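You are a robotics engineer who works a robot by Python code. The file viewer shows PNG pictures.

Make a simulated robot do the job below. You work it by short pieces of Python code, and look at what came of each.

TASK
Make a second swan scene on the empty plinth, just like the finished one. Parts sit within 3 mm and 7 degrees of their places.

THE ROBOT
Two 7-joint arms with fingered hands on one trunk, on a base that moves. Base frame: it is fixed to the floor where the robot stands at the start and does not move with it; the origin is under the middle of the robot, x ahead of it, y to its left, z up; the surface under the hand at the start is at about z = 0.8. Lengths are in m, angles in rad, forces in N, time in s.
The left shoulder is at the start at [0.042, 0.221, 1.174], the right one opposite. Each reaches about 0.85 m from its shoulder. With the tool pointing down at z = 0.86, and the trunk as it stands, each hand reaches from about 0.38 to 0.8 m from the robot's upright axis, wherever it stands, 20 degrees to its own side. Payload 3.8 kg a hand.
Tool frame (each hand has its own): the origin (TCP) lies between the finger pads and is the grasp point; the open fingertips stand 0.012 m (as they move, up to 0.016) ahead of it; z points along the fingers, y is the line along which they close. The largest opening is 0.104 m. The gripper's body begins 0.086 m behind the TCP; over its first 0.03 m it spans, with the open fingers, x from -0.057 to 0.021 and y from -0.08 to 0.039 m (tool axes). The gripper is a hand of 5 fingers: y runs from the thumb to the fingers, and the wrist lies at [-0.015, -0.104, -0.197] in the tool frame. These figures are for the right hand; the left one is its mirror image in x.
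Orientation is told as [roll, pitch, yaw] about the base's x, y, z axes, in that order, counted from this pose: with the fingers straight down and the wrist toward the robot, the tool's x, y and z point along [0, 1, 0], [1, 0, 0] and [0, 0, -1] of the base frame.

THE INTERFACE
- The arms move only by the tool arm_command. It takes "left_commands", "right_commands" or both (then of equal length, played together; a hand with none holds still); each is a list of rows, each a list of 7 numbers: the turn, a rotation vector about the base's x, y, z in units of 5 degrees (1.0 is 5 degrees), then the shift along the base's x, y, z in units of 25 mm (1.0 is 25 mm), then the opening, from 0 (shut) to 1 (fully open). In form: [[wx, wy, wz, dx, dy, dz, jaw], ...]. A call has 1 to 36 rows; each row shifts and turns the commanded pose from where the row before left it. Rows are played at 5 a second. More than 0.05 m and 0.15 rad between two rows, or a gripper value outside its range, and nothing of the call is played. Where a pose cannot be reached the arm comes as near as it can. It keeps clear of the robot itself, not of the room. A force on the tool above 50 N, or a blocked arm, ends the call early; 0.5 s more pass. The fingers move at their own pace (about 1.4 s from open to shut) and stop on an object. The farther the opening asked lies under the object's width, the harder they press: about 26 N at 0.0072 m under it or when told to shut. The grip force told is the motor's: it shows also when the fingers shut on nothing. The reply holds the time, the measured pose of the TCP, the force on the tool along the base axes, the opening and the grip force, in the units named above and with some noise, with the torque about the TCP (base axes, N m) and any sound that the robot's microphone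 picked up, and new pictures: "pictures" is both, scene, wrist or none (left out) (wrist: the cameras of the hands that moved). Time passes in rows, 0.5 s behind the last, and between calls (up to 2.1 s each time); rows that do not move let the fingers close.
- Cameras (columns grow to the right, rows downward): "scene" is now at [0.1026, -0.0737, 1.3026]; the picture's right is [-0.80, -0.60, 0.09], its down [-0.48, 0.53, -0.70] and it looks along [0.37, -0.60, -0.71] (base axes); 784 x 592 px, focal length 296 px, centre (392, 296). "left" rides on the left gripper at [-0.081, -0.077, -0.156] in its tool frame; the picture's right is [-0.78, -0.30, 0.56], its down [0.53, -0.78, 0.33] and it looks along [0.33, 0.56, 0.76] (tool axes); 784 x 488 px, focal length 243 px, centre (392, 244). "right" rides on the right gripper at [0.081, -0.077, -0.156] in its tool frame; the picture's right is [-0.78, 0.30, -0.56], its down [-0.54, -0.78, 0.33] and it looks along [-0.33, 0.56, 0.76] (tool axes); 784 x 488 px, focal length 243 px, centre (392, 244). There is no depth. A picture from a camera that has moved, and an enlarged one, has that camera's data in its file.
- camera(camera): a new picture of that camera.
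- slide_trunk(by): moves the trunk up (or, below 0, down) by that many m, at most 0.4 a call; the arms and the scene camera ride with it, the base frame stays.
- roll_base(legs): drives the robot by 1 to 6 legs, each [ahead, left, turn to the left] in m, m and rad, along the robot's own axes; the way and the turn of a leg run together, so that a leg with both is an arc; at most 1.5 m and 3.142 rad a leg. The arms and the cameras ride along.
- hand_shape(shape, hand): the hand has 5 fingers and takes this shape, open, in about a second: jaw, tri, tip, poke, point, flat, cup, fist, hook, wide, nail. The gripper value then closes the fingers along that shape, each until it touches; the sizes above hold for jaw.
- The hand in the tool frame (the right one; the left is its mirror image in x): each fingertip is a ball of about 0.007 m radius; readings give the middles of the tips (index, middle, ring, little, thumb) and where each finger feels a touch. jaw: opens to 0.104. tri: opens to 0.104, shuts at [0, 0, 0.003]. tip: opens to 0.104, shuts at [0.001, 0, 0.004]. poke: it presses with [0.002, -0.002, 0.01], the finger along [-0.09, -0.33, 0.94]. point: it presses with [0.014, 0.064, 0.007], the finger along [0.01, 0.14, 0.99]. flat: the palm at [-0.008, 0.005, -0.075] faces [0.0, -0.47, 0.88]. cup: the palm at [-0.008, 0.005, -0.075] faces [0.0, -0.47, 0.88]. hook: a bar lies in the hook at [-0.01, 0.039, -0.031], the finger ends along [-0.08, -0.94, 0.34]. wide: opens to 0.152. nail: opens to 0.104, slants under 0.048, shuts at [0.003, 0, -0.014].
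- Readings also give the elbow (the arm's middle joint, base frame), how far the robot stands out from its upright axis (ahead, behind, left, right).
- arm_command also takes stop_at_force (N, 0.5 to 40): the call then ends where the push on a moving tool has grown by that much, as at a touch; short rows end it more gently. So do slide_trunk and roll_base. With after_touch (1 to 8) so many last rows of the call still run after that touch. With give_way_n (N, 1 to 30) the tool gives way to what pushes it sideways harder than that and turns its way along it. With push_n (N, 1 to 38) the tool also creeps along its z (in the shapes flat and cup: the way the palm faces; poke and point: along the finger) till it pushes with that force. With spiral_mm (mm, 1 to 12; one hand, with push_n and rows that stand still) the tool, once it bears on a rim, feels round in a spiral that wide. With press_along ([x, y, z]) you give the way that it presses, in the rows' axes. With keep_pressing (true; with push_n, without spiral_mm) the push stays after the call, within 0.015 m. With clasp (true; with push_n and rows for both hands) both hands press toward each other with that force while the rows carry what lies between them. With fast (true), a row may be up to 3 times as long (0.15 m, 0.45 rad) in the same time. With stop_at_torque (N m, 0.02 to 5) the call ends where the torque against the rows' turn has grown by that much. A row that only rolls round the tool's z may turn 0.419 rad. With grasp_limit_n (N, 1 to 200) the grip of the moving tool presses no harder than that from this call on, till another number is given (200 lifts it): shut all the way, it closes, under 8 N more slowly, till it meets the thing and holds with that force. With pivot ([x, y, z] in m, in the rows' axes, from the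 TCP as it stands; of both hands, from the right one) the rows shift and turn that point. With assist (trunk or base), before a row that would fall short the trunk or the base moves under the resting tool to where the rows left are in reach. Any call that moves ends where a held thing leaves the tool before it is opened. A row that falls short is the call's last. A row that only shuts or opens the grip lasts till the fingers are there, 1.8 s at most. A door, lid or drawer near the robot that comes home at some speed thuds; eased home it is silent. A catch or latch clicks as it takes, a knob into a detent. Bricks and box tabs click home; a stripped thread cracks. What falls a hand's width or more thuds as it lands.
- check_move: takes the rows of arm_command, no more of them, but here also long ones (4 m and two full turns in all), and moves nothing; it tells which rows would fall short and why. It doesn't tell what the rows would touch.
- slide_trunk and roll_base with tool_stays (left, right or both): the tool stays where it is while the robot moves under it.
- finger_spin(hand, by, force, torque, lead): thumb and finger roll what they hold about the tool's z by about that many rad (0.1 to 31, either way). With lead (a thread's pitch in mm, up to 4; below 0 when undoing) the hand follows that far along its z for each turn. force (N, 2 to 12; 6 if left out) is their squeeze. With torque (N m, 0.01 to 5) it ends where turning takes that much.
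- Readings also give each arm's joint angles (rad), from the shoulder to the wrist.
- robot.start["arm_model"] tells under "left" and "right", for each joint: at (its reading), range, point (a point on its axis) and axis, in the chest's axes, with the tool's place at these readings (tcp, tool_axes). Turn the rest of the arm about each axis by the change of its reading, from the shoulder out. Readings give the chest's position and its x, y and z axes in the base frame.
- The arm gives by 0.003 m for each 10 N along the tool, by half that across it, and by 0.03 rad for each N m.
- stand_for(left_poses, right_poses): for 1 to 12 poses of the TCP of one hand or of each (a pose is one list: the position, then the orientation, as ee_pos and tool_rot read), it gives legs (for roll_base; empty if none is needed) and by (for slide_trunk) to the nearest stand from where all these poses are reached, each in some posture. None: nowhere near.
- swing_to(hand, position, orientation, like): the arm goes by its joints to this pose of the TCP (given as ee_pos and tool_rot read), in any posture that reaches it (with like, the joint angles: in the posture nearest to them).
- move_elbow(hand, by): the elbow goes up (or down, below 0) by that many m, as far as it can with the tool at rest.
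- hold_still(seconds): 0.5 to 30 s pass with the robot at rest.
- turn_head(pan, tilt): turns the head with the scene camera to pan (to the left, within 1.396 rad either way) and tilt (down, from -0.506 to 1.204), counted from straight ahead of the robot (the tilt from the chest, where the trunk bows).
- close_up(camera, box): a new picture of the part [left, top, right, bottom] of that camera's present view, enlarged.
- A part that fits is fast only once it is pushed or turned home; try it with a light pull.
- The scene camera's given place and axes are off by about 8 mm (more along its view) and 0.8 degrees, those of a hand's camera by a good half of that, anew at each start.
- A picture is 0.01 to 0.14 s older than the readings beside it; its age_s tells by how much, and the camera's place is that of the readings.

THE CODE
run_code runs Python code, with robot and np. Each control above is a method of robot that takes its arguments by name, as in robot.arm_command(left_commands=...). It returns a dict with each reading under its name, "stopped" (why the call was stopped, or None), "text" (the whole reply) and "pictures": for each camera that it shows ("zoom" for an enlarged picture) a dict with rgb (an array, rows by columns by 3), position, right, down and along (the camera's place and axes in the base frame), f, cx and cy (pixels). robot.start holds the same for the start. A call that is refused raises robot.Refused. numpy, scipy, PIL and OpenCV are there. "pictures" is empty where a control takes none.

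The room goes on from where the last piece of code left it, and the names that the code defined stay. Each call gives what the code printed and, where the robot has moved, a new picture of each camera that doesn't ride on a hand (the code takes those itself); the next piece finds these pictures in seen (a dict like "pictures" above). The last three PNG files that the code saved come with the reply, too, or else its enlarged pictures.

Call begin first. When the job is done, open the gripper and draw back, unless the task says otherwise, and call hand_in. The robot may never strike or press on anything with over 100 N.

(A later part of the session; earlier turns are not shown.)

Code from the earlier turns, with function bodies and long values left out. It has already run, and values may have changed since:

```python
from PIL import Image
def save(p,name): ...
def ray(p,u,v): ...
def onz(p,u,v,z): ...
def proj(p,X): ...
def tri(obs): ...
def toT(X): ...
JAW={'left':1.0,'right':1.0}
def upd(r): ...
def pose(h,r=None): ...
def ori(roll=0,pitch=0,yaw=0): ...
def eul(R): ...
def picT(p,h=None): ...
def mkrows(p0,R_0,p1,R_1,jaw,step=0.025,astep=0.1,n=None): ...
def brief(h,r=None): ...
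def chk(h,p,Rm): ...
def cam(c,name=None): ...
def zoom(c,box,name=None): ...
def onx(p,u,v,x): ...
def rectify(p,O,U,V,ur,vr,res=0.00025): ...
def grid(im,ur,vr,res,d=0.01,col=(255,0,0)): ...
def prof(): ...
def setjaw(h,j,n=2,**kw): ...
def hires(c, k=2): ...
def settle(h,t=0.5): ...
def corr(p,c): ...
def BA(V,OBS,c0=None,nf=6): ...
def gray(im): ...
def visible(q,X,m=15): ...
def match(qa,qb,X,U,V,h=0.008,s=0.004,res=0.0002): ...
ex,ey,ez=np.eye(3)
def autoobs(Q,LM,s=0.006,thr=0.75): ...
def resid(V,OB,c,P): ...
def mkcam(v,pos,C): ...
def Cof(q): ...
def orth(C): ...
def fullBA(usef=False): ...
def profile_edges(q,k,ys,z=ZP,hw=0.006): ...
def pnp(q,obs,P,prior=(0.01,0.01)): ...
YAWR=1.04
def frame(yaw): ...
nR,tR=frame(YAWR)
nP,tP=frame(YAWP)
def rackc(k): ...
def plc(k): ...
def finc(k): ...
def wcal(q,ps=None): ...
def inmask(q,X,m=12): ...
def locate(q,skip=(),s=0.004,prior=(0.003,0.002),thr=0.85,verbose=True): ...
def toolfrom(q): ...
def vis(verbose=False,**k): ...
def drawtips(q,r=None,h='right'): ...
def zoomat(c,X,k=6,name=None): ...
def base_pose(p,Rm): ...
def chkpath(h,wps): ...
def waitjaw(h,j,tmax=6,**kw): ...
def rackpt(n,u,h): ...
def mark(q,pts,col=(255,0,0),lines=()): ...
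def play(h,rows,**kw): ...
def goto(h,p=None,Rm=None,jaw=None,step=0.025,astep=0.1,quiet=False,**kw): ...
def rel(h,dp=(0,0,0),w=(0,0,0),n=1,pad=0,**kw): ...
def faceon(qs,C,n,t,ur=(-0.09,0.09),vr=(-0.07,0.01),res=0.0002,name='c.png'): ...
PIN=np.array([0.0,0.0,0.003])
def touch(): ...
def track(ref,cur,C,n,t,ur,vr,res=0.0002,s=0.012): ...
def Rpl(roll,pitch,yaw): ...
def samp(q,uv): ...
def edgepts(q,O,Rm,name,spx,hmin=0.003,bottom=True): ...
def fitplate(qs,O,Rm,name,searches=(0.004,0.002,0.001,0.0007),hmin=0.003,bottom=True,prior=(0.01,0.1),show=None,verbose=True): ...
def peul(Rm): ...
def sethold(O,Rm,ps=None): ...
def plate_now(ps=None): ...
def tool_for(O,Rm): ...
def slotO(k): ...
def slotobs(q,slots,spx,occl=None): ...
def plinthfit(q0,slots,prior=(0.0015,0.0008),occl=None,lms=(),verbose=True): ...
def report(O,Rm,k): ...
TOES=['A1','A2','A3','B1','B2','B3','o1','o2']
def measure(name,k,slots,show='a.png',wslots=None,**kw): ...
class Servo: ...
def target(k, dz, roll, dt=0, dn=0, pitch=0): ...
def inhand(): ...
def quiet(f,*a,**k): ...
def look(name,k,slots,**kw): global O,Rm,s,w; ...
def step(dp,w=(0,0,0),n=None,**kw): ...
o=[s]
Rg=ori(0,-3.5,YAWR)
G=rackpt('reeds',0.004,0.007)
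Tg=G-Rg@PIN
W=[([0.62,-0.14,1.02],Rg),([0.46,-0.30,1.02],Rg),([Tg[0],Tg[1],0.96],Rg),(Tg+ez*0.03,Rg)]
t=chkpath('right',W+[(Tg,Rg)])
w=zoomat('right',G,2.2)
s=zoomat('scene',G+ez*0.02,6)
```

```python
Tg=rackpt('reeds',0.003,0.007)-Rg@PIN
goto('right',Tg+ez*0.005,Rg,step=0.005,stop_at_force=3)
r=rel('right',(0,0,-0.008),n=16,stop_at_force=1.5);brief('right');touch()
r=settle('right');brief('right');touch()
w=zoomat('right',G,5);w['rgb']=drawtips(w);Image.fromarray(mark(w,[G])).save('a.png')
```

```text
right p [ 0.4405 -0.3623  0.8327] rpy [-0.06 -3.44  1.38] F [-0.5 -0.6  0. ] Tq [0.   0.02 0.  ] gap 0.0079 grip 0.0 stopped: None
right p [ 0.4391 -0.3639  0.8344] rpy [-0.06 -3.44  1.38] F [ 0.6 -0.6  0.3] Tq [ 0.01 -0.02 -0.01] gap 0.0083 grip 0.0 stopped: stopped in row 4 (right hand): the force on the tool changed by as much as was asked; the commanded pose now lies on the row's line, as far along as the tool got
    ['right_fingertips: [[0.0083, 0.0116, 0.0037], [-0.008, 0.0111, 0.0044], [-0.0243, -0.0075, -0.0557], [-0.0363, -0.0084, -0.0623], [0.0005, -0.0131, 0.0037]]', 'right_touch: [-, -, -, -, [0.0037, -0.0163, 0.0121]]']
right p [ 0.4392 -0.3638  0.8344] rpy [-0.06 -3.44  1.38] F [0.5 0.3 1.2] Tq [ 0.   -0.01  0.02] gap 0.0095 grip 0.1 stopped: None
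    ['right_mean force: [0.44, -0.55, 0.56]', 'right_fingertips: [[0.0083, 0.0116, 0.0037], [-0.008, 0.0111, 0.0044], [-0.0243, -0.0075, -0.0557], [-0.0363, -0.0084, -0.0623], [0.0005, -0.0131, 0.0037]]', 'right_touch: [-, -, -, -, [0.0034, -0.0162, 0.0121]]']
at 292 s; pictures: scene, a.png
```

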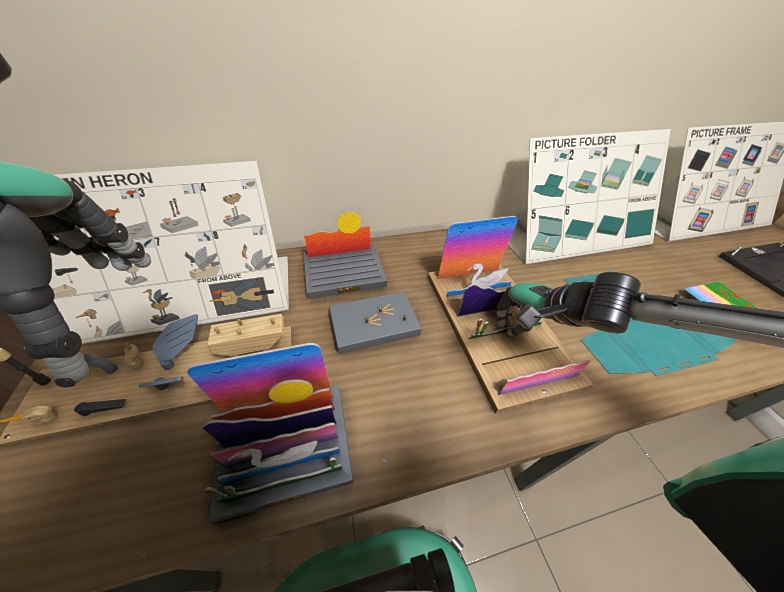

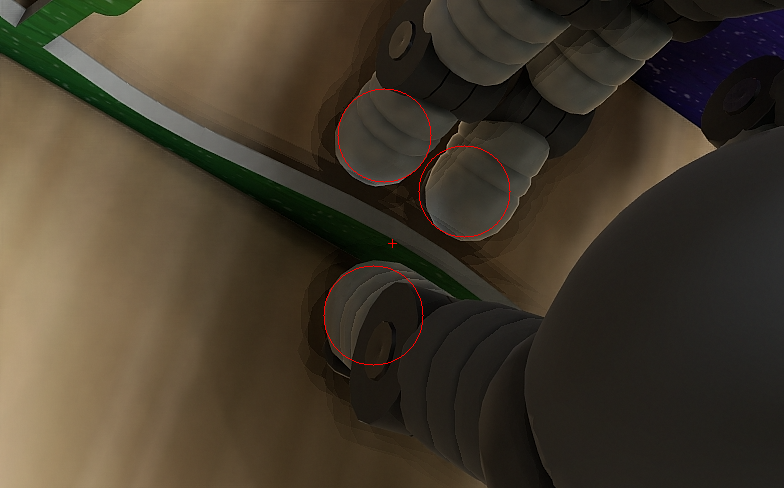

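```python
ref=zoomat('scene',G+ez*0.02,6)
r=play('right',[[0,0,0,0,0,0,JAW['right']]]*3,push_n=3);brief('right');touch()
JAW['right']=0.0
r=play('right',[[0,0,0,0,0,0,0.0]]*8,push_n=3,grasp_limit_n=6);brief('right');touch()
r=play('right',[[0,0,0,0,0,0,0.0]]*5);brief('right');touch()
s1=zoomat('scene',G+ez*0.02,6)
w=zoomat('right',G,5);w['rgb']=drawtips(w);Image.fromarray(mark(w,[G])).save('a.png')
rel('right',(0,0,0.004),n=5,pad=3);brief('right');touch()
s2=zoomat('scene',G+ez*0.02,6)
w=zoomat('right',G,5,'b.png')
faceon([ref,s1,s2],rackc(2),nR,tR,vr=(-0.05,0.01));
```

```text
right p [ 0.4394 -0.3635  0.8342] rpy [ 0.   -3.38  1.32] F [-1.1 -0.2  4.9] Tq [-0.    0.08 -0.02] gap 0.0091 grip 0.0 stopped: None
    ['right_mean force: [-0.43, -0.03, 2.21]', 'right_fingertips: [[0.0083, 0.0116, 0.0037], [-0.008, 0.0111, 0.0044], [-0.0243, -0.0075, -0.0557], [-0.0363, -0.0084, -0.0623], [0.0005, -0.0131, 0.0037]]', 'right_touch: [-, -, -, -, [0.0029, -0.0166, 0.0121]]']
right p [ 0.4407 -0.3627  0.8334] rpy [-0.   -3.32  1.43] F [0.5 1.  1.7] Tq [-0.01  0.    0.  ] gap 0.0 grip 5.9 stopped: None
    ['right_mean force: [0.5, 0.05, 2.72]', 'right_fingertips: [[0.0088, 0.0054, 0.0043], [-0.0095, 0.0051, 0.0041], [-0.0246, -0.0063, -0.065], [-0.0366, -0.0054, -0.0705], [0.0002, -0.0085, 0.0027]]', 'right_touch: [[0.0092, -0.0005, 0.0039], [-0.0099, 0.0001, 0.0041], -, -, [0.001, -0.0055, 0.0052]]']
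right p [ 0.4408 -0.3624  0.8337] rpy [ 0.   -3.5   1.38] F [0.3 0.4 3.2] Tq [-0.    0.08 -0.02] gap 0.0 grip 5.7 stopped: None
    ['right_mean force: [0.77, 0.1, 3.28]', 'right_fingertips: [[0.0088, 0.0054, 0.0043], [-0.0095, 0.0051, 0.0041], [-0.0249, -0.0047, -0.065], [-0.0364, -0.0042, -0.0705], [0.0002, -0.0085, 0.0027]]', 'right_touch: [[0.0092, -0.0001, 0.0033], [-0.0092, 0.0003, 0.0047], -, -, [0.0011, -0.006, 0.0064]]']
right p [ 0.4397 -0.3618  0.8341] rpy [ 0.   -3.5   1.38] F [0.3 0.6 0.1] Tq [-0.    0.01 -0.03] gap 0.0 grip 6.0 stopped: None
    ['right_mean force: [0.72, 0.27, -0.03]', 'right_fingertips: [[0.0088, 0.0054, 0.0043], [-0.009, 0.0052, 0.0048], [-0.0244, -0.0041, -0.065], [-0.0364, -0.0042, -0.0705], [-0.0008, -0.0089, 0.003]]', 'right_touch: [[0.0087, -0.0003, 0.0037], [-0.0098, -0.0003, 0.0038], -, -, [-0.0008, -0.0032, 0.0039]]']
at 297 s; pictures: scene, a.png, b.png, c.png
```

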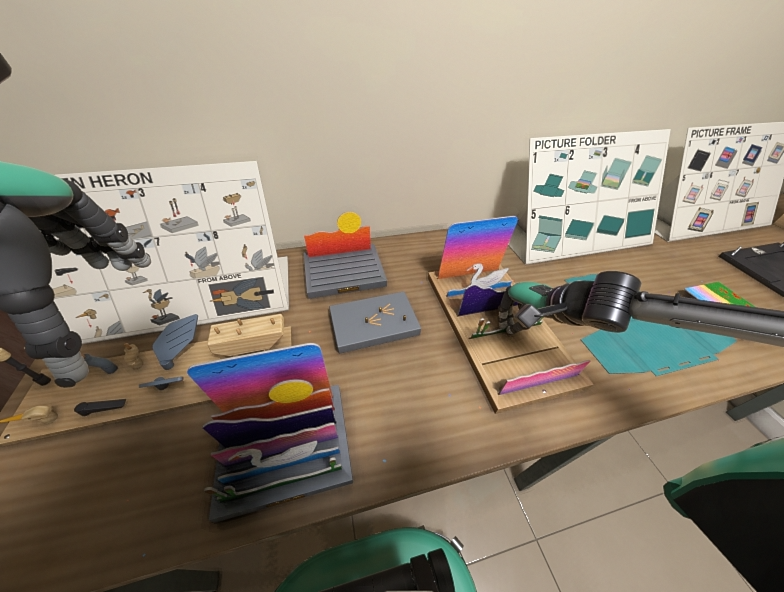

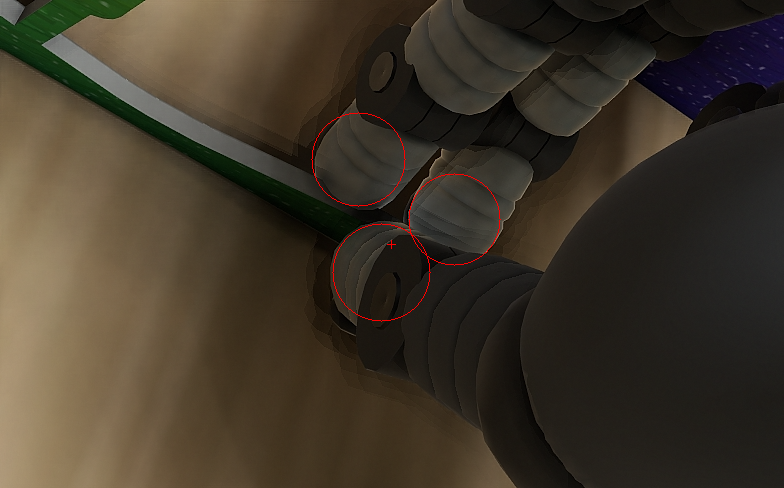

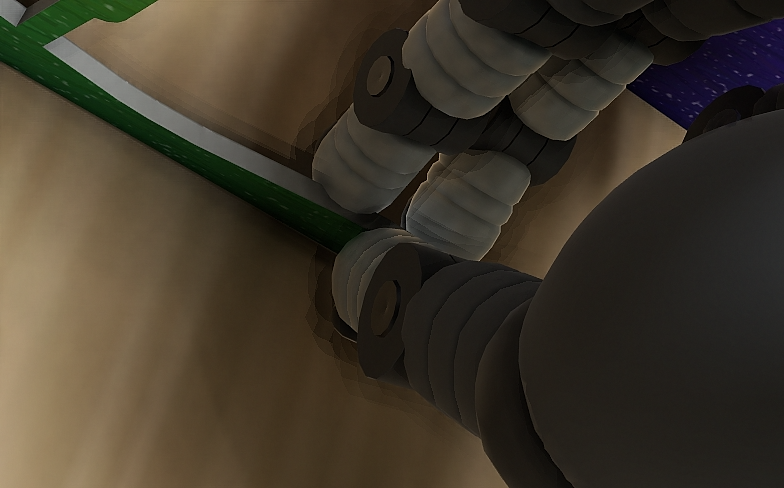

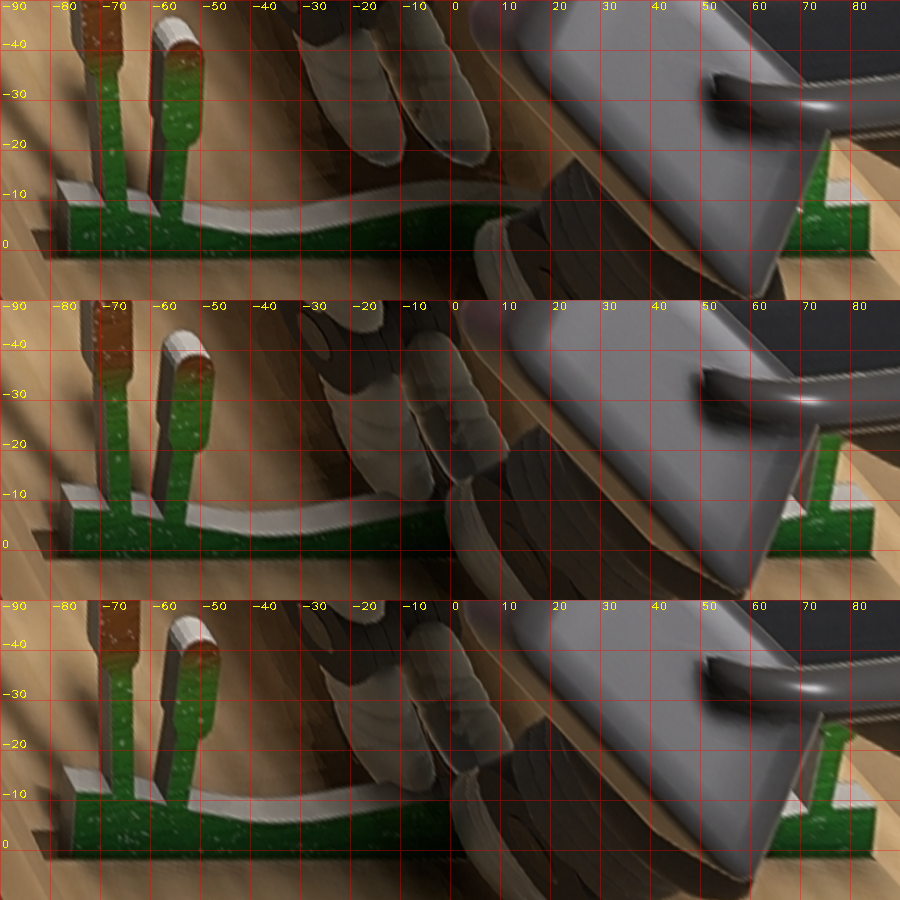

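```python
o=[]
rel('right',(-0.001,0.001,0.004),(-2,0,0),n=6,pad=2);brief('right');touch()
o.append(zoomat('scene',G+ez*0.02,6))
rel('right',(0,0.001,0.003),(-2.5,0,0),n=6,pad=2);brief('right');touch()
o.append(zoomat('scene',G+ez*0.02,6))
faceon(o,rackc(2),nR,tR,vr=(-0.06,0.01));
w=zoomat('right',G,2.2,'b.png')
```

```text
right p [ 0.4409 -0.3611  0.8391] rpy [-2.01 -3.21  1.26] F [-0.4  0.1  0. ] Tq [ 0.03 -0.03 -0.01] gap 0.0 grip 5.5 stopped: None
    ['right_mean force: [0.36, -0.37, -0.03]', 'right_fingertips: [[0.0088, 0.0054, 0.0043], [-0.0089, 0.0047, 0.0046], [-0.0244, -0.0041, -0.065], [-0.0364, -0.0042, -0.0705], [-0.0008, -0.0089, 0.003]]', 'right_touch: [[0.0085, -0.0004, 0.0034], [-0.0092, 0.0001, 0.0042], -, -, [-0.001, -0.0033, 0.0033]]']
right p [ 0.4391 -0.3624  0.842 ] rpy [-4.24 -3.21  1.32] F [0.3 0.  0.4] Tq [0.03 0.01 0.02] gap 0.0 grip 5.3 stopped: None
    ['right_mean force: [0.7, -0.1, 0.18]', 'right_fingertips: [[0.0088, 0.0054, 0.0043], [-0.0083, 0.0053, 0.004], [-0.0244, -0.0041, -0.065], [-0.0364, -0.0042, -0.0705], [-0.0008, -0.0089, 0.003]]', 'right_touch: [[0.0093, -0.0003, 0.0041], [-0.0092, 0.0006, 0.0045], -, -, [-0.0004, -0.0027, 0.0029]]']
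at 301 s; pictures: scene, c.png, b.png
```

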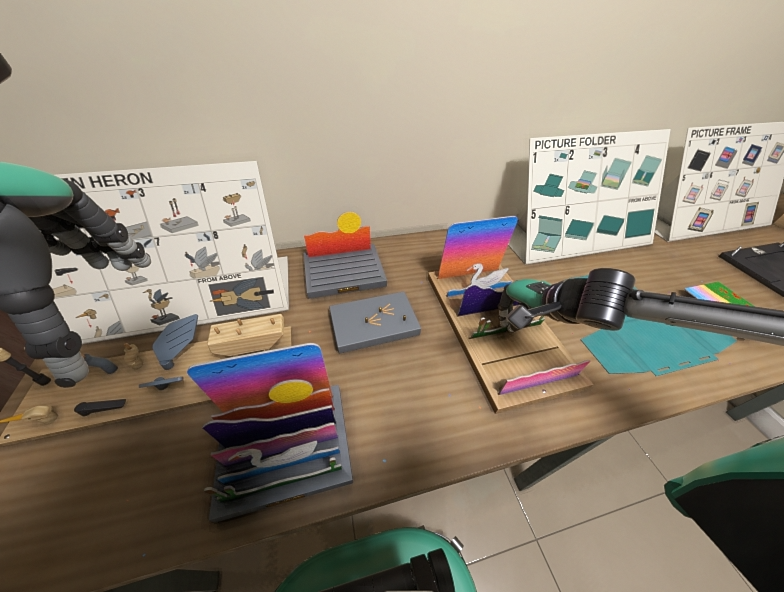

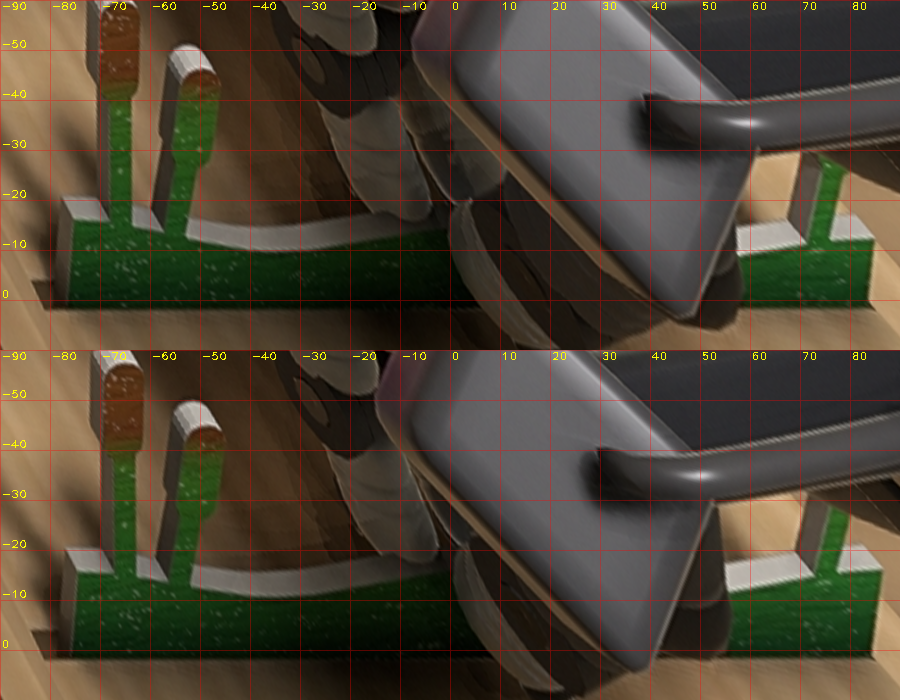

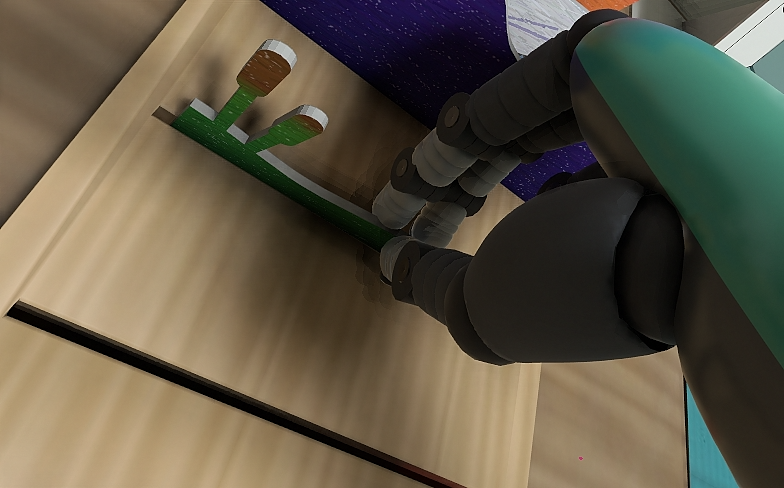

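```python
o=[]
rel('right',(0,0.003,0.0),n=5,pad=2);brief('right');touch()
o.append(zoomat('scene',G+ez*0.02,6));o.append(zoomat('right',G,2.2,'b.png'))
faceon(o,rackc(2),nR,tR,vr=(-0.07,0.01));
```

```text
right p [ 0.4377 -0.3584  0.8424] rpy [-4.35 -3.21  1.32] F [ 1.4  0.3 -0.1] Tq [0.01 0.02 0.01] gap 0.0 grip 6.2 stopped: None
    ['right_mean force: [0.43, -1.2, -0.22]', 'right_fingertips: [[0.0088, 0.0054, 0.0043], [-0.0083, 0.0053, 0.004], [-0.0244, -0.0041, -0.065], [-0.0364, -0.0042, -0.0705], [-0.0008, -0.0089, 0.003]]', 'right_touch: [[0.0092, 0.0002, 0.0042], [-0.0079, 0.0004, 0.005], -, -, [-0.0002, -0.0029, 0.0022]]']
at 302 s; pictures: scene, b.png, c.png
```

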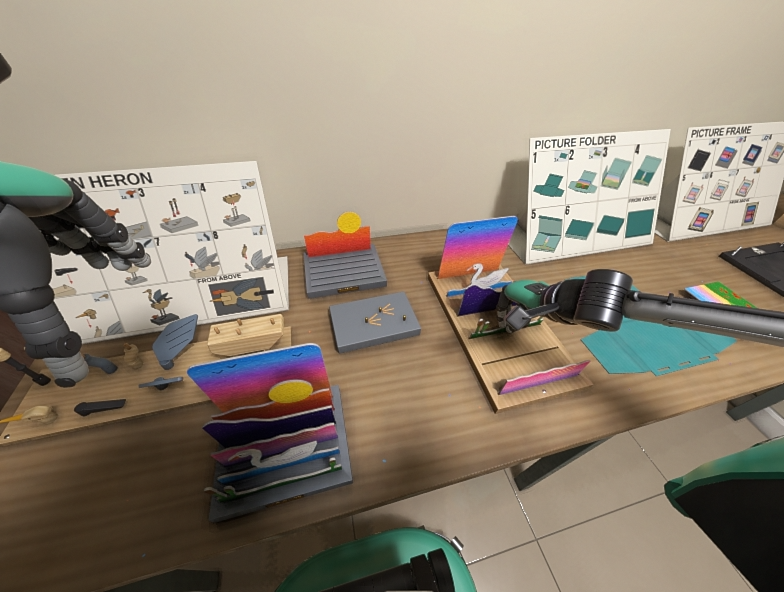

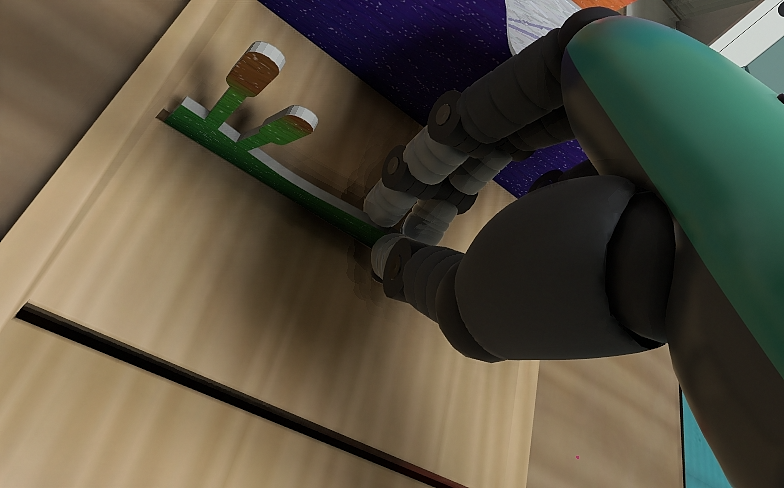

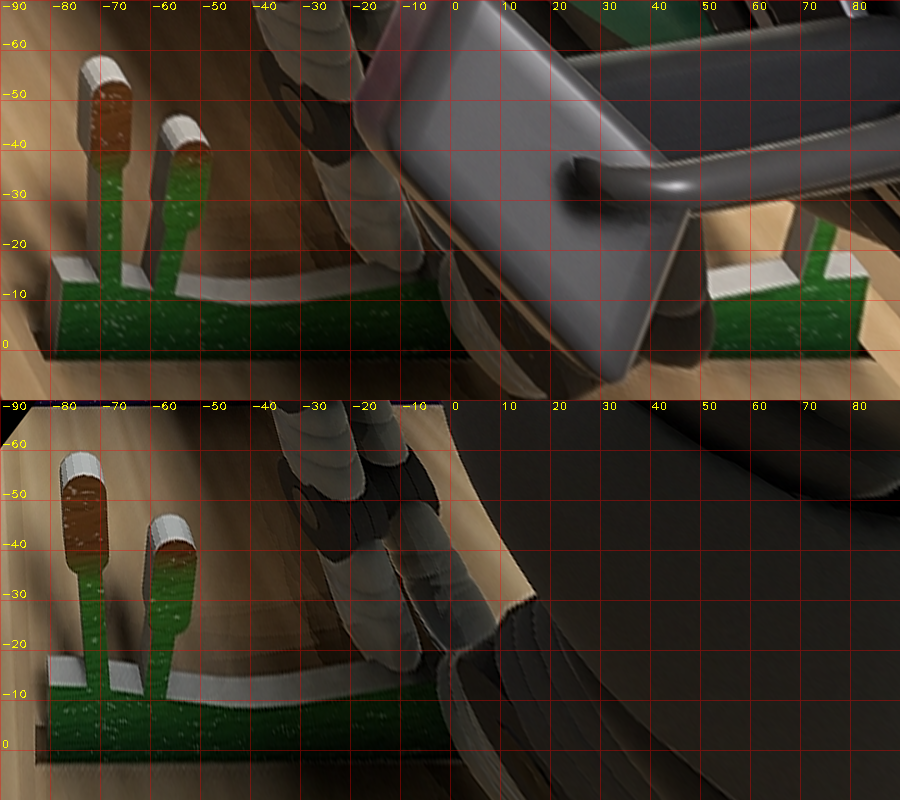

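```python
o=[]
rel('right',(0.002,0.0,0.0),n=4,pad=2);brief('right');touch()
o.append(zoomat('scene',G+ez*0.02,6));o.append(zoomat('right',G,2.2,'b.png'))
faceon(o,rackc(2),nR,tR,vr=(-0.07,0.01));
```

```text
right p [ 0.442  -0.358   0.8415] rpy [-4.35 -3.21  1.32] F [ 0.3  0.1 -0.6] Tq [-0.01 -0.   -0.01] gap 0.0 grip 5.6 stopped: None
    ['right_mean force: [0.36, -0.1, -0.14]', 'right_fingertips: [[0.0088, 0.0054, 0.0043], [-0.0088, 0.0054, 0.0043], [-0.0244, -0.0041, -0.065], [-0.0364, -0.0042, -0.0705], [-0.0008, -0.0089, 0.003]]', 'right_touch: [[0.0085, -0.0003, 0.0032], [-0.0089, 0.0003, 0.0038], -, -, [0.0, -0.0033, 0.0033]]']
at 304 s; pictures: scene, b.png, c.png
```

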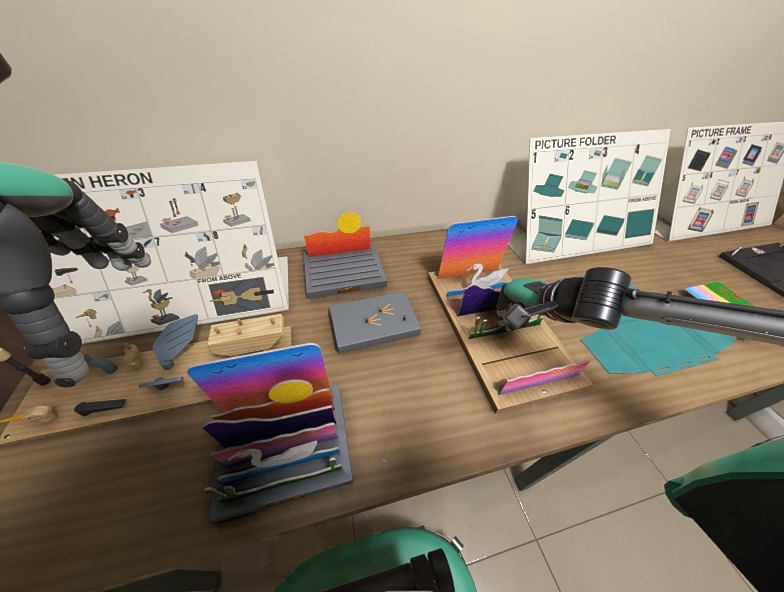

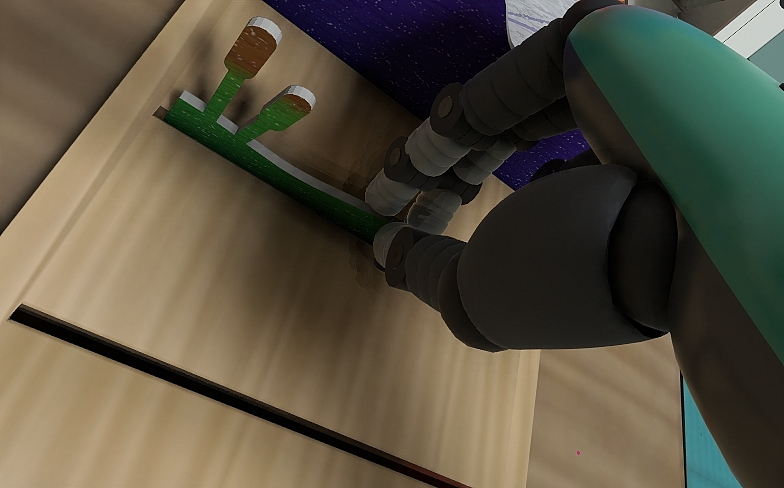

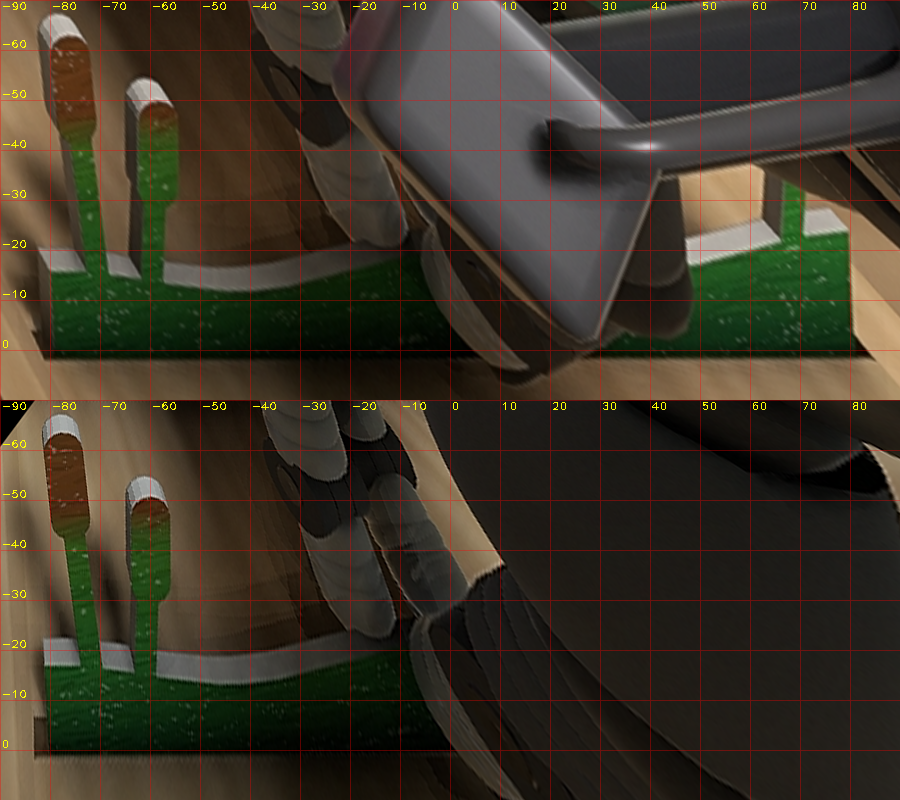

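```python
o=[]
rel('right',(-0.0003,0.0008,0.002),(-3.2,0,0),n=7,pad=2);brief('right');touch()
o.append(zoomat('scene',G+ez*0.02,6,'a.png'));o.append(zoomat('right',G,2.2,'b.png'))
faceon(o,rackc(2),nR,tR,vr=(-0.07,0.01),ur=(-0.095,0.095));
```

```text
right p [ 0.4397 -0.3589  0.8452] rpy [-7.79 -3.15  1.6 ] F [ 0.6 -0.1 -0.2] Tq [-0.04  0.   -0.02] gap 0.0 grip 6.0 stopped: None
    ['right_mean force: [-0.31, 0.29, 0.06]', 'right_fingertips: [[0.0088, 0.0054, 0.0043], [-0.0088, 0.0054, 0.0043], [-0.0244, -0.0041, -0.065], [-0.0364, -0.0042, -0.0705], [-0.0008, -0.0089, 0.003]]', 'right_touch: [[0.0084, -0.0002, 0.0043], [-0.0093, -0.0003, 0.0042], -, -, [-0.0011, -0.002, 0.0026]]']
at 305 s; pictures: scene, a.png, b.png, c.png
```

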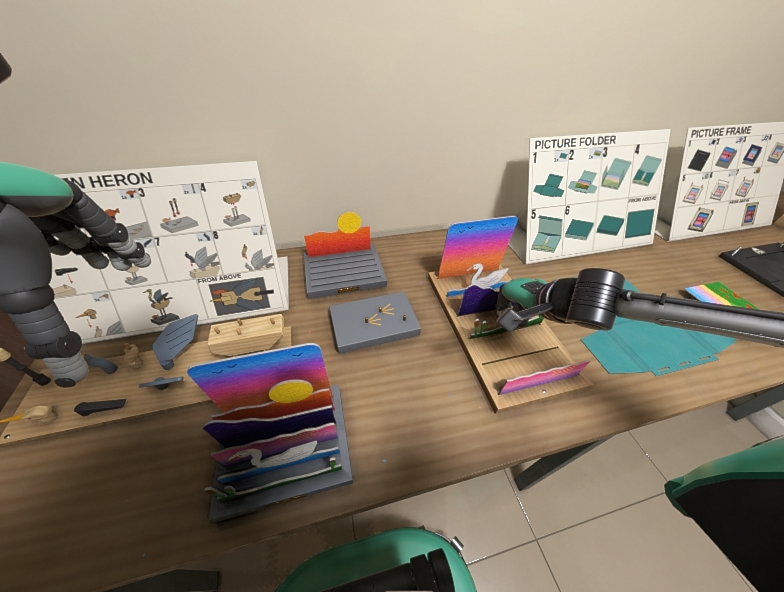

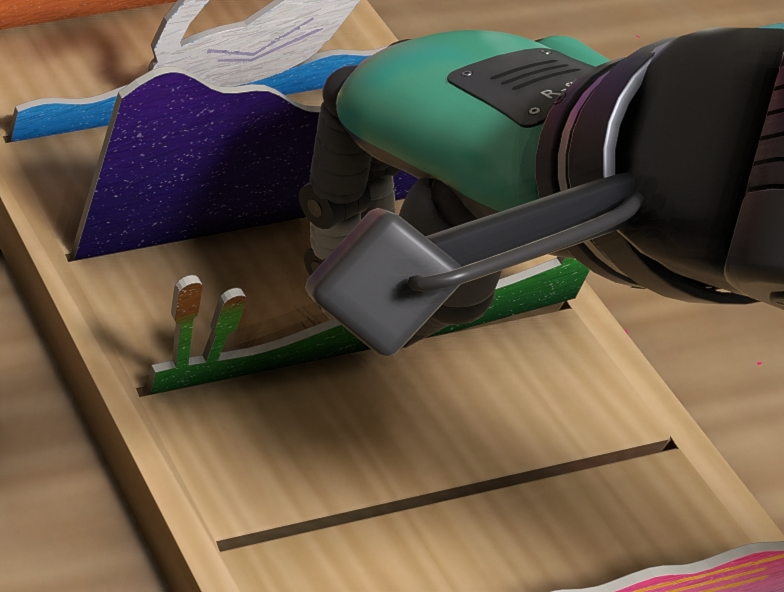

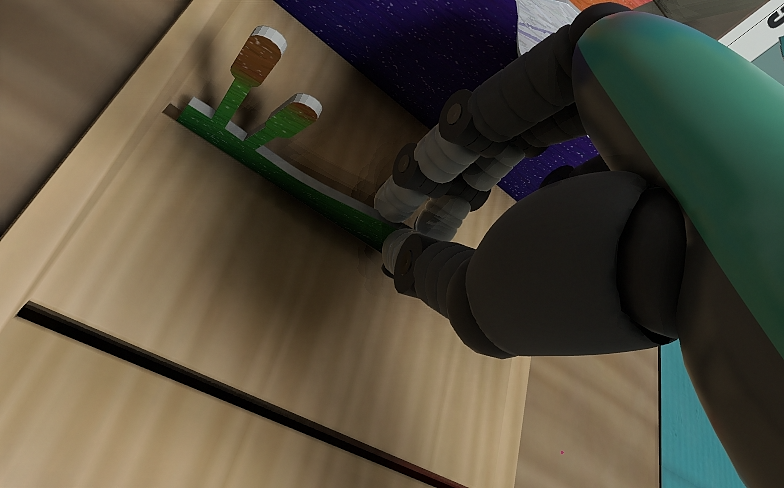

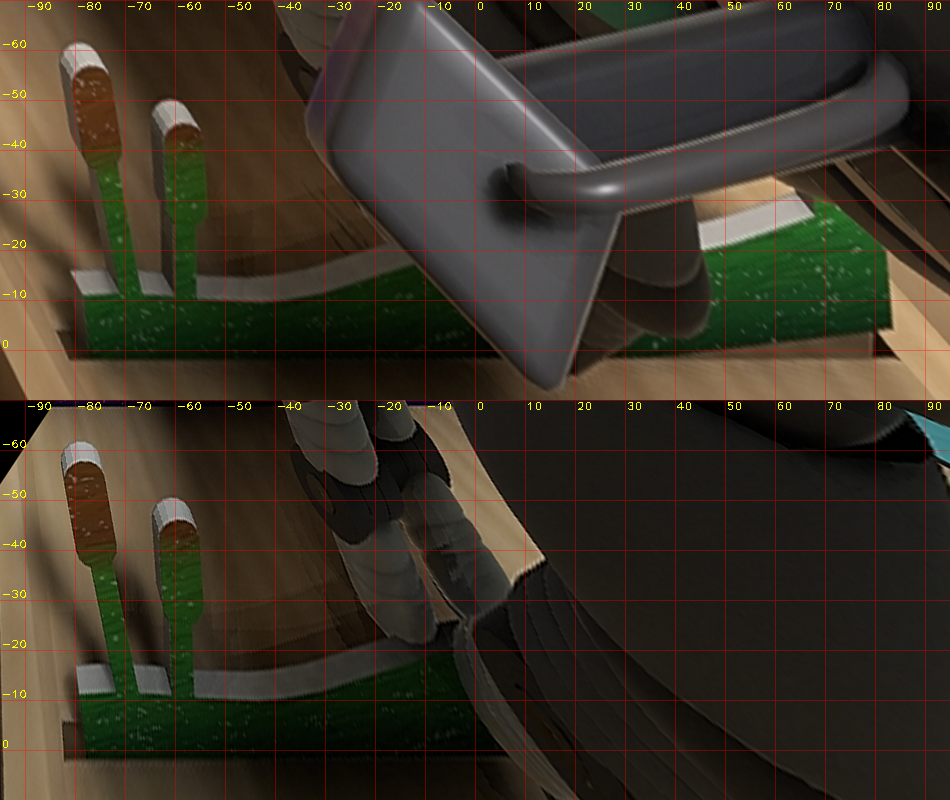

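```python
o=[]
rel('right',(0.0003,-0.006,0.0),n=8,pad=2);brief('right')
o.append(zoomat('scene',G+ez*0.02,6))
rel('right',(0,-0.0003,-0.003),(0.8,0,0),n=6,pad=2,stop_at_force=2);brief('right');touch()
o.append(zoomat('scene',G+ez*0.02,6))
faceon(o,rackc(2),nR,tR,vr=(-0.06,0.01),ur=(-0.095,0.1));
```

```text
right p [ 0.4413 -0.3641  0.8454] rpy [-7.79 -3.15  1.6 ] F [-0.   1.  -0.1] Tq [0.   0.04 0.01] gap 0.0 grip 6.3 stopped: None
right p [ 0.4409 -0.3645  0.841 ] rpy [-6.82 -3.21  1.43] F [-0.1  0.   0.1] Tq [-0.01 -0.    0.01] gap 0.0 grip 5.8 stopped: None
    ['right_mean force: [0.41, -0.19, -0.21]', 'right_fingertips: [[0.0088, 0.0054, 0.0043], [-0.0088, 0.0054, 0.0043], [-0.0244, -0.0041, -0.065], [-0.0364, -0.0042, -0.0705], [-0.0008, -0.0089, 0.003]]', 'right_touch: [[0.0086, -0.0005, 0.0038], [-0.0086, 0.0001, 0.0035], -, -, [-0.0005, -0.0029, 0.0025]]']
at 309 s; pictures: scene, c.png
```

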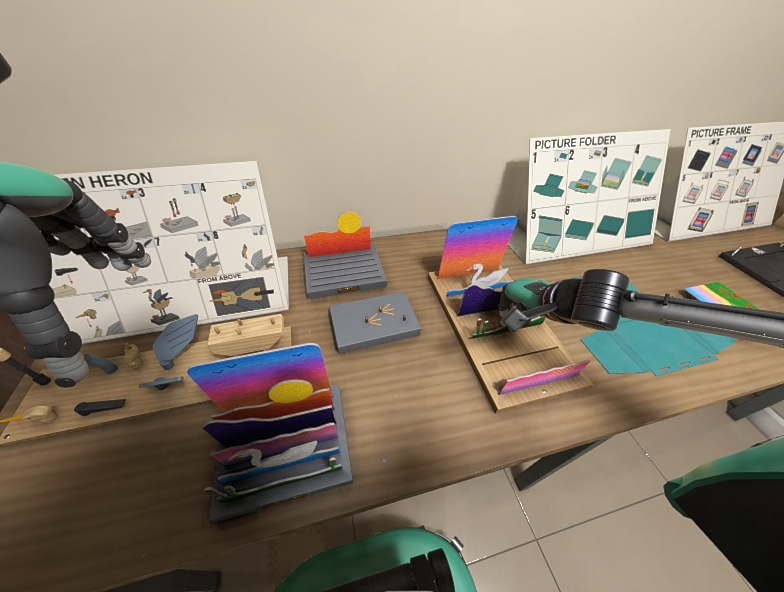

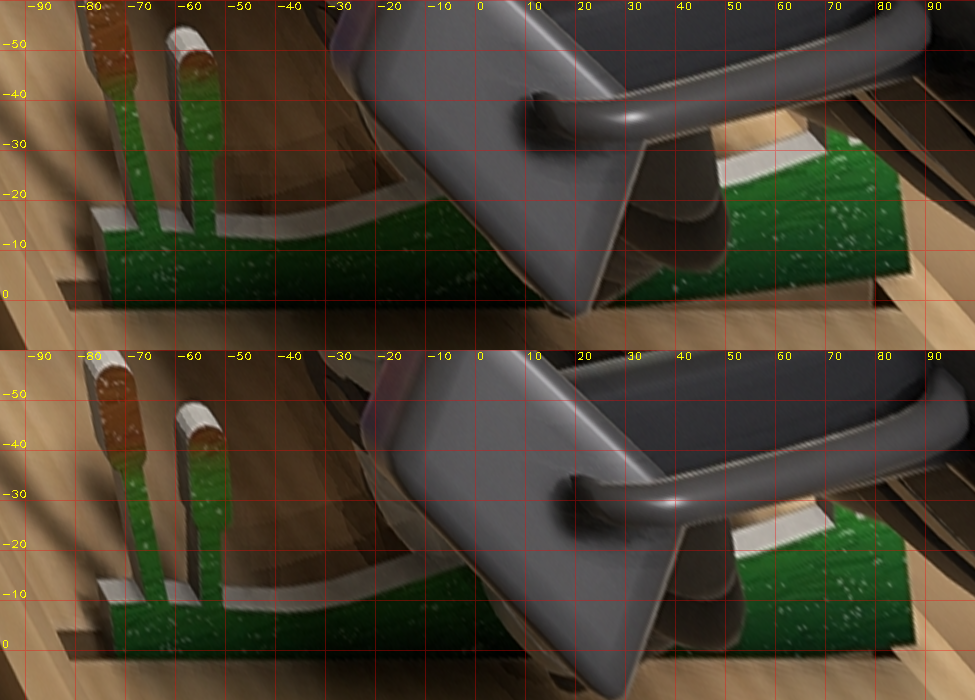

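```python
waitjaw('right',0.09);brief('right');touch()
o=[zoomat('scene',G+ez*0.02,6)]
Rg=ori(-3,-3.3,YAWR+0.2)
goto('right',[0.4398,-0.3665,0.8385],Rg,step=0.002,stop_at_force=2)
r=rel('right',(0,0,-0.004),n=8,stop_at_force=1.5);brief('right');touch()
o.append(zoomat('scene',G+ez*0.02,6))
faceon(o,rackc(2),nR,tR,vr=(-0.06,0.01),ur=(-0.095,0.1));
w=zoomat('right',G,4);w['rgb']=drawtips(w);save(w,'a.png')
```

```text
gap 0.0088 grip 0.1 tips [[9.7, 12.0, 4.3], [-8.2, 11.1, 3.7], [-25.3, -6.5, -56.0], [-35.8, -8.9, -62.3], [0.1, -12.5, 3.2]]
right p [ 0.4409 -0.3644  0.8411] rpy [-6.76 -3.5   1.49] F [ 0.   1.1 -0.2] Tq [-0.   -0.01 -0.03] gap 0.0088 grip 0.1 stopped: None
    ['right_mean force: [-0.02, 0.27, 0.08]', 'right_fingertips: [[0.0097, 0.012, 0.0043], [-0.0082, 0.0111, 0.0037], [-0.0253, -0.0065, -0.056], [-0.0358, -0.0089, -0.0623], [0.0001, -0.0125, 0.0032]]']
right p [ 0.437  -0.3675  0.8392] rpy [-3.09 -3.15  1.26] F [-0.7  1.   0.6] Tq [ 0.01 -0.05  0.  ] gap 0.0088 grip 0.1 stopped: None
right p [ 0.4389 -0.3674  0.8338] rpy [-3.09 -3.15  1.26] F [-1.   0.3 -1.1] Tq [-0.02  0.04 -0.01] gap 0.0088 grip 0.0 stopped: None
    ['right_fingertips: [[0.0097, 0.012, 0.0043], [-0.0082, 0.0111, 0.0037], [-0.0253, -0.0065, -0.056], [-0.0358, -0.0089, -0.0623], [0.0001, -0.0125, 0.0032]]']
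at 315 s; pictures: scene, c.png, a.png
```

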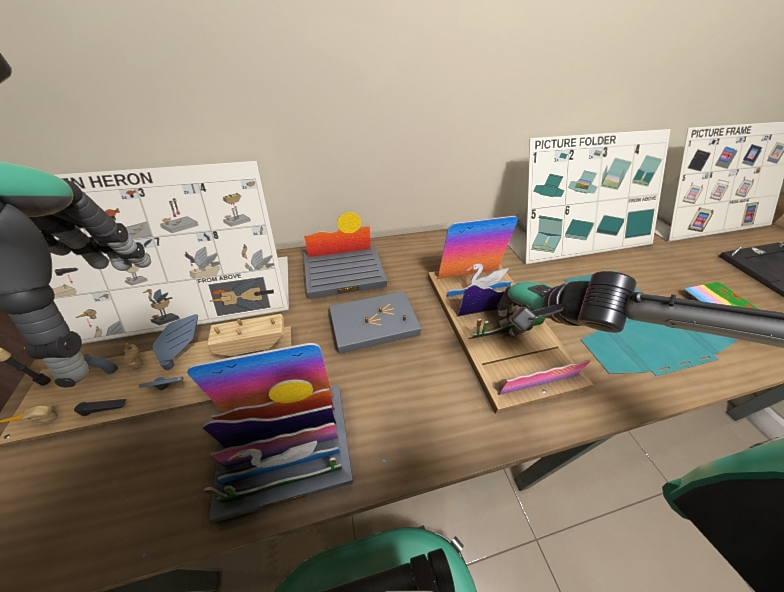

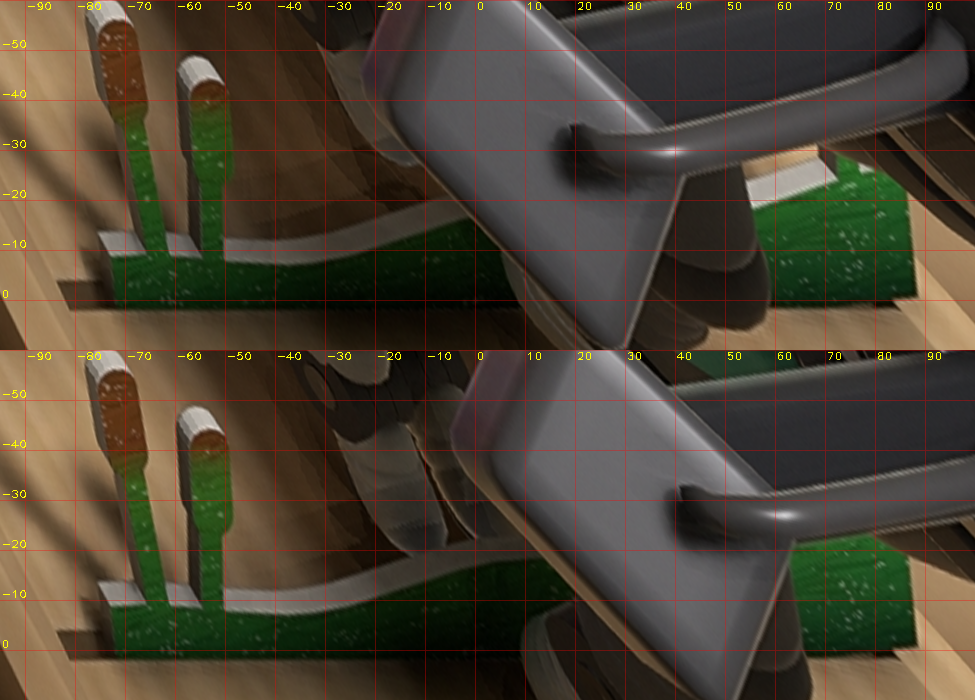

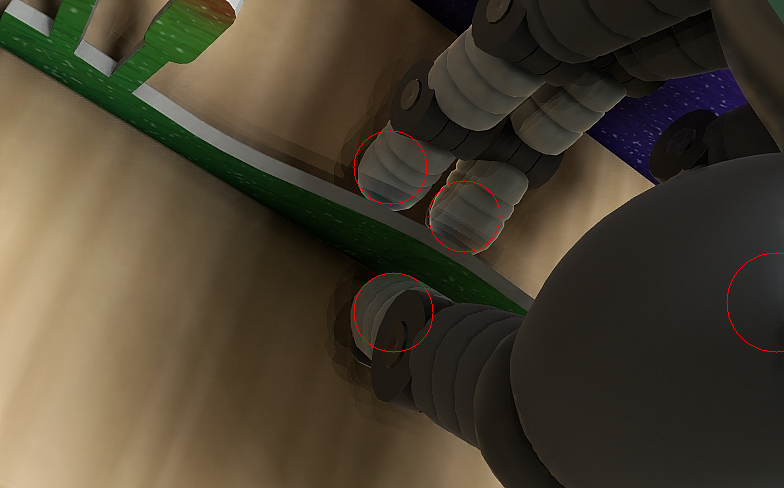

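```python
JAW['right']=0.0
r=play('right',[[0,0,0,0,0,0,0.0]]*8,grasp_limit_n=6)
r=play('right',[[0,0,0,0,0,0,0.0]]*5);brief('right');touch()
o=[zoomat('scene',G+ez*0.02,6)]
rel('right',(0,0,0.005),n=6,pad=3);brief('right');touch()
o.append(zoomat('scene',G+ez*0.02,6))
faceon(o,rackc(2),nR,tR,vr=(-0.06,0.01),ur=(-0.095,0.1));
w=zoomat('right',G,3);save(w,'a.png')
```

```text
right p [ 0.4385 -0.3664  0.8335] rpy [-3.09 -3.15  1.38] F [ 1.3  0.2 -0.3] Tq [-0.02  0.01  0.  ] gap 0.0008 grip 6.7 stopped: None
    ['right_mean force: [1.24, -0.44, 0.11]', 'right_fingertips: [[0.0081, 0.006, 0.0041], [-0.0089, 0.0065, 0.0042], [-0.024, -0.0044, -0.065], [-0.0369, -0.0048, -0.0707], [0.0001, -0.0081, 0.0036]]', 'right_touch: [[0.0087, 0.0005, 0.0042], [-0.0096, 0.0005, 0.0037], -, -, [-0.0002, -0.0022, 0.0026]]']
right p [ 0.4402 -0.367   0.8387] rpy [-3.09 -3.15  1.26] F [ 0.2 -0.4  0.3] Tq [ 0.    0.01 -0.04] gap 0.0001 grip 6.0 stopped: None
    ['right_mean force: [-0.2, -0.12, 0.05]', 'right_fingertips: [[0.0087, 0.0058, 0.0037], [-0.0089, 0.0065, 0.0042], [-0.0248, -0.0041, -0.0665], [-0.0369, -0.0048, -0.0707], [0.0001, -0.0081, 0.0036]]', 'right_touch: [[0.0092, -0.0007, 0.0039], [-0.0087, -0.0006, 0.004], -, -, [-0.0008, -0.0027, 0.0026]]']
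at 320 s; pictures: scene, c.png, a.png
```

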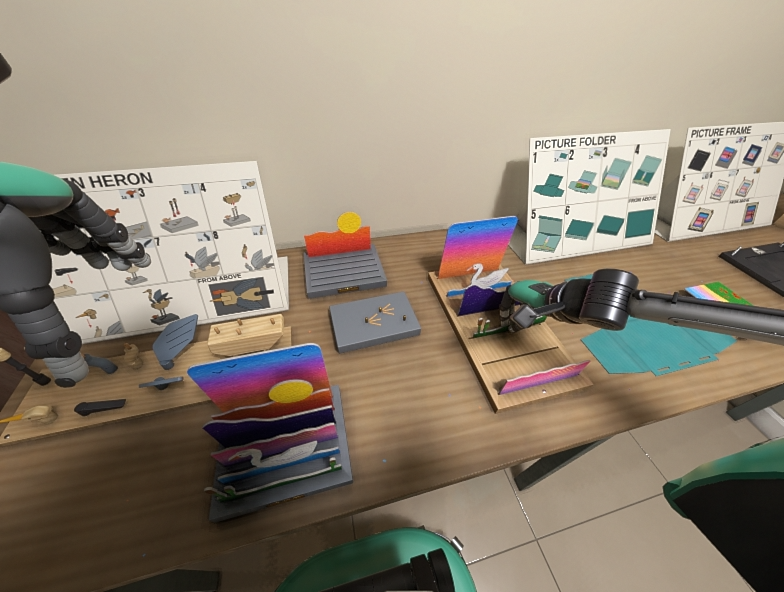

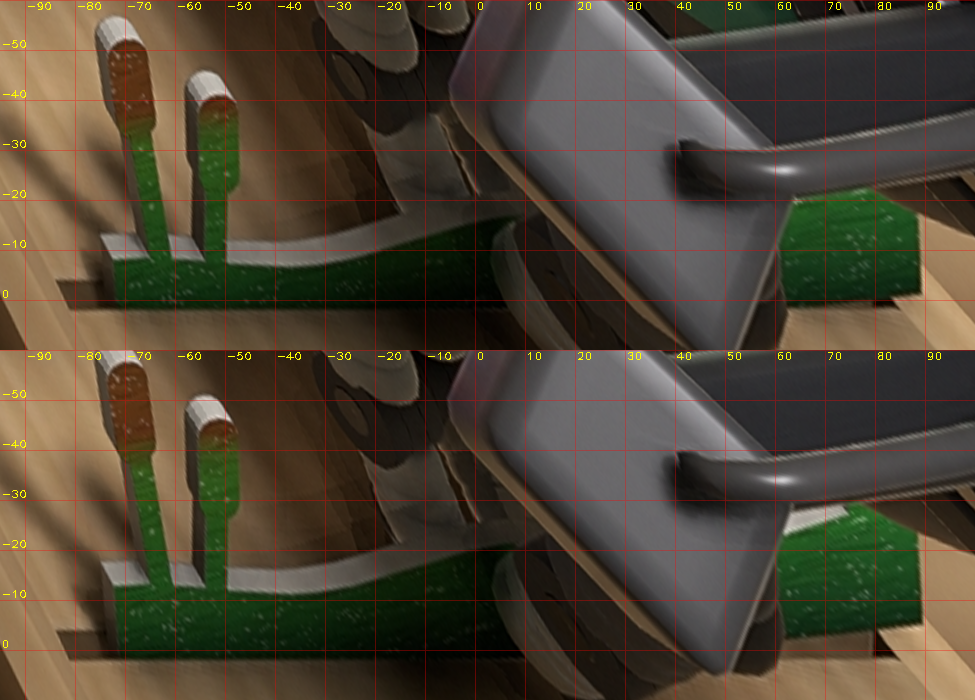

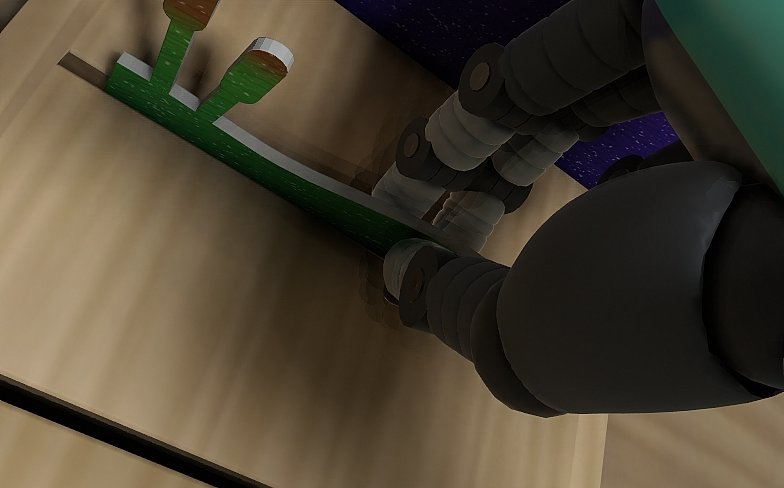

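```python
rel('right',(0.0005,0,0.022),n=14,pad=3);brief('right');touch()
O=rackc(2)-nR*0.0015-tR*0.008+ez*(-0.0085+0.027);Rm=Rpl(-6.2,0,YAWR)
s=zoomat('scene',O+ez*0.02,6);w=zoomat('right',O+ez*0.015,2.2)
O,Rm=fitplate([w,s],O,Rm,'reeds',show='a.png');print(O,peul(Rm));sethold(O,Rm);print(inhand())
```

```text
right p [ 0.439  -0.3658  0.862 ] rpy [-3.09 -3.15  1.38] F [ 0.1 -0.9  0.1] Tq [ 0.03 -0.01  0.  ] gap 0.0007 grip 5.9 stopped: None
    ['right_mean force: [-0.29, -0.09, -0.28]', 'right_fingertips: [[0.0073, 0.0044, 0.0034], [-0.0089, 0.0065, 0.0042], [-0.0248, -0.0041, -0.0665], [-0.0369, -0.0048, -0.0707], [-0.001, -0.0085, 0.0025]]', 'right_touch: [[0.0089, 0.0009, 0.004], [-0.0097, 0.0005, 0.0043], -, -, [0.0002, -0.003, 0.0028]]']
fit [('rL', 14, -0.02, 0.06), ('rB', 14, 0.86, 0.86), ('sL', 14, 0.01, 0.03), ('sR', 14, -0.0, 0.01), ('sB', 24, -0.01, 0.02)]
[ 0.4347 -0.3685  0.8419] [-5.4199 -0.1568  2.2917]
(array([-1.56, -5.42, 19.93]), array([-2.27,  2.94,  1.08]))
at 324 s; pictures: scene, a.png
```

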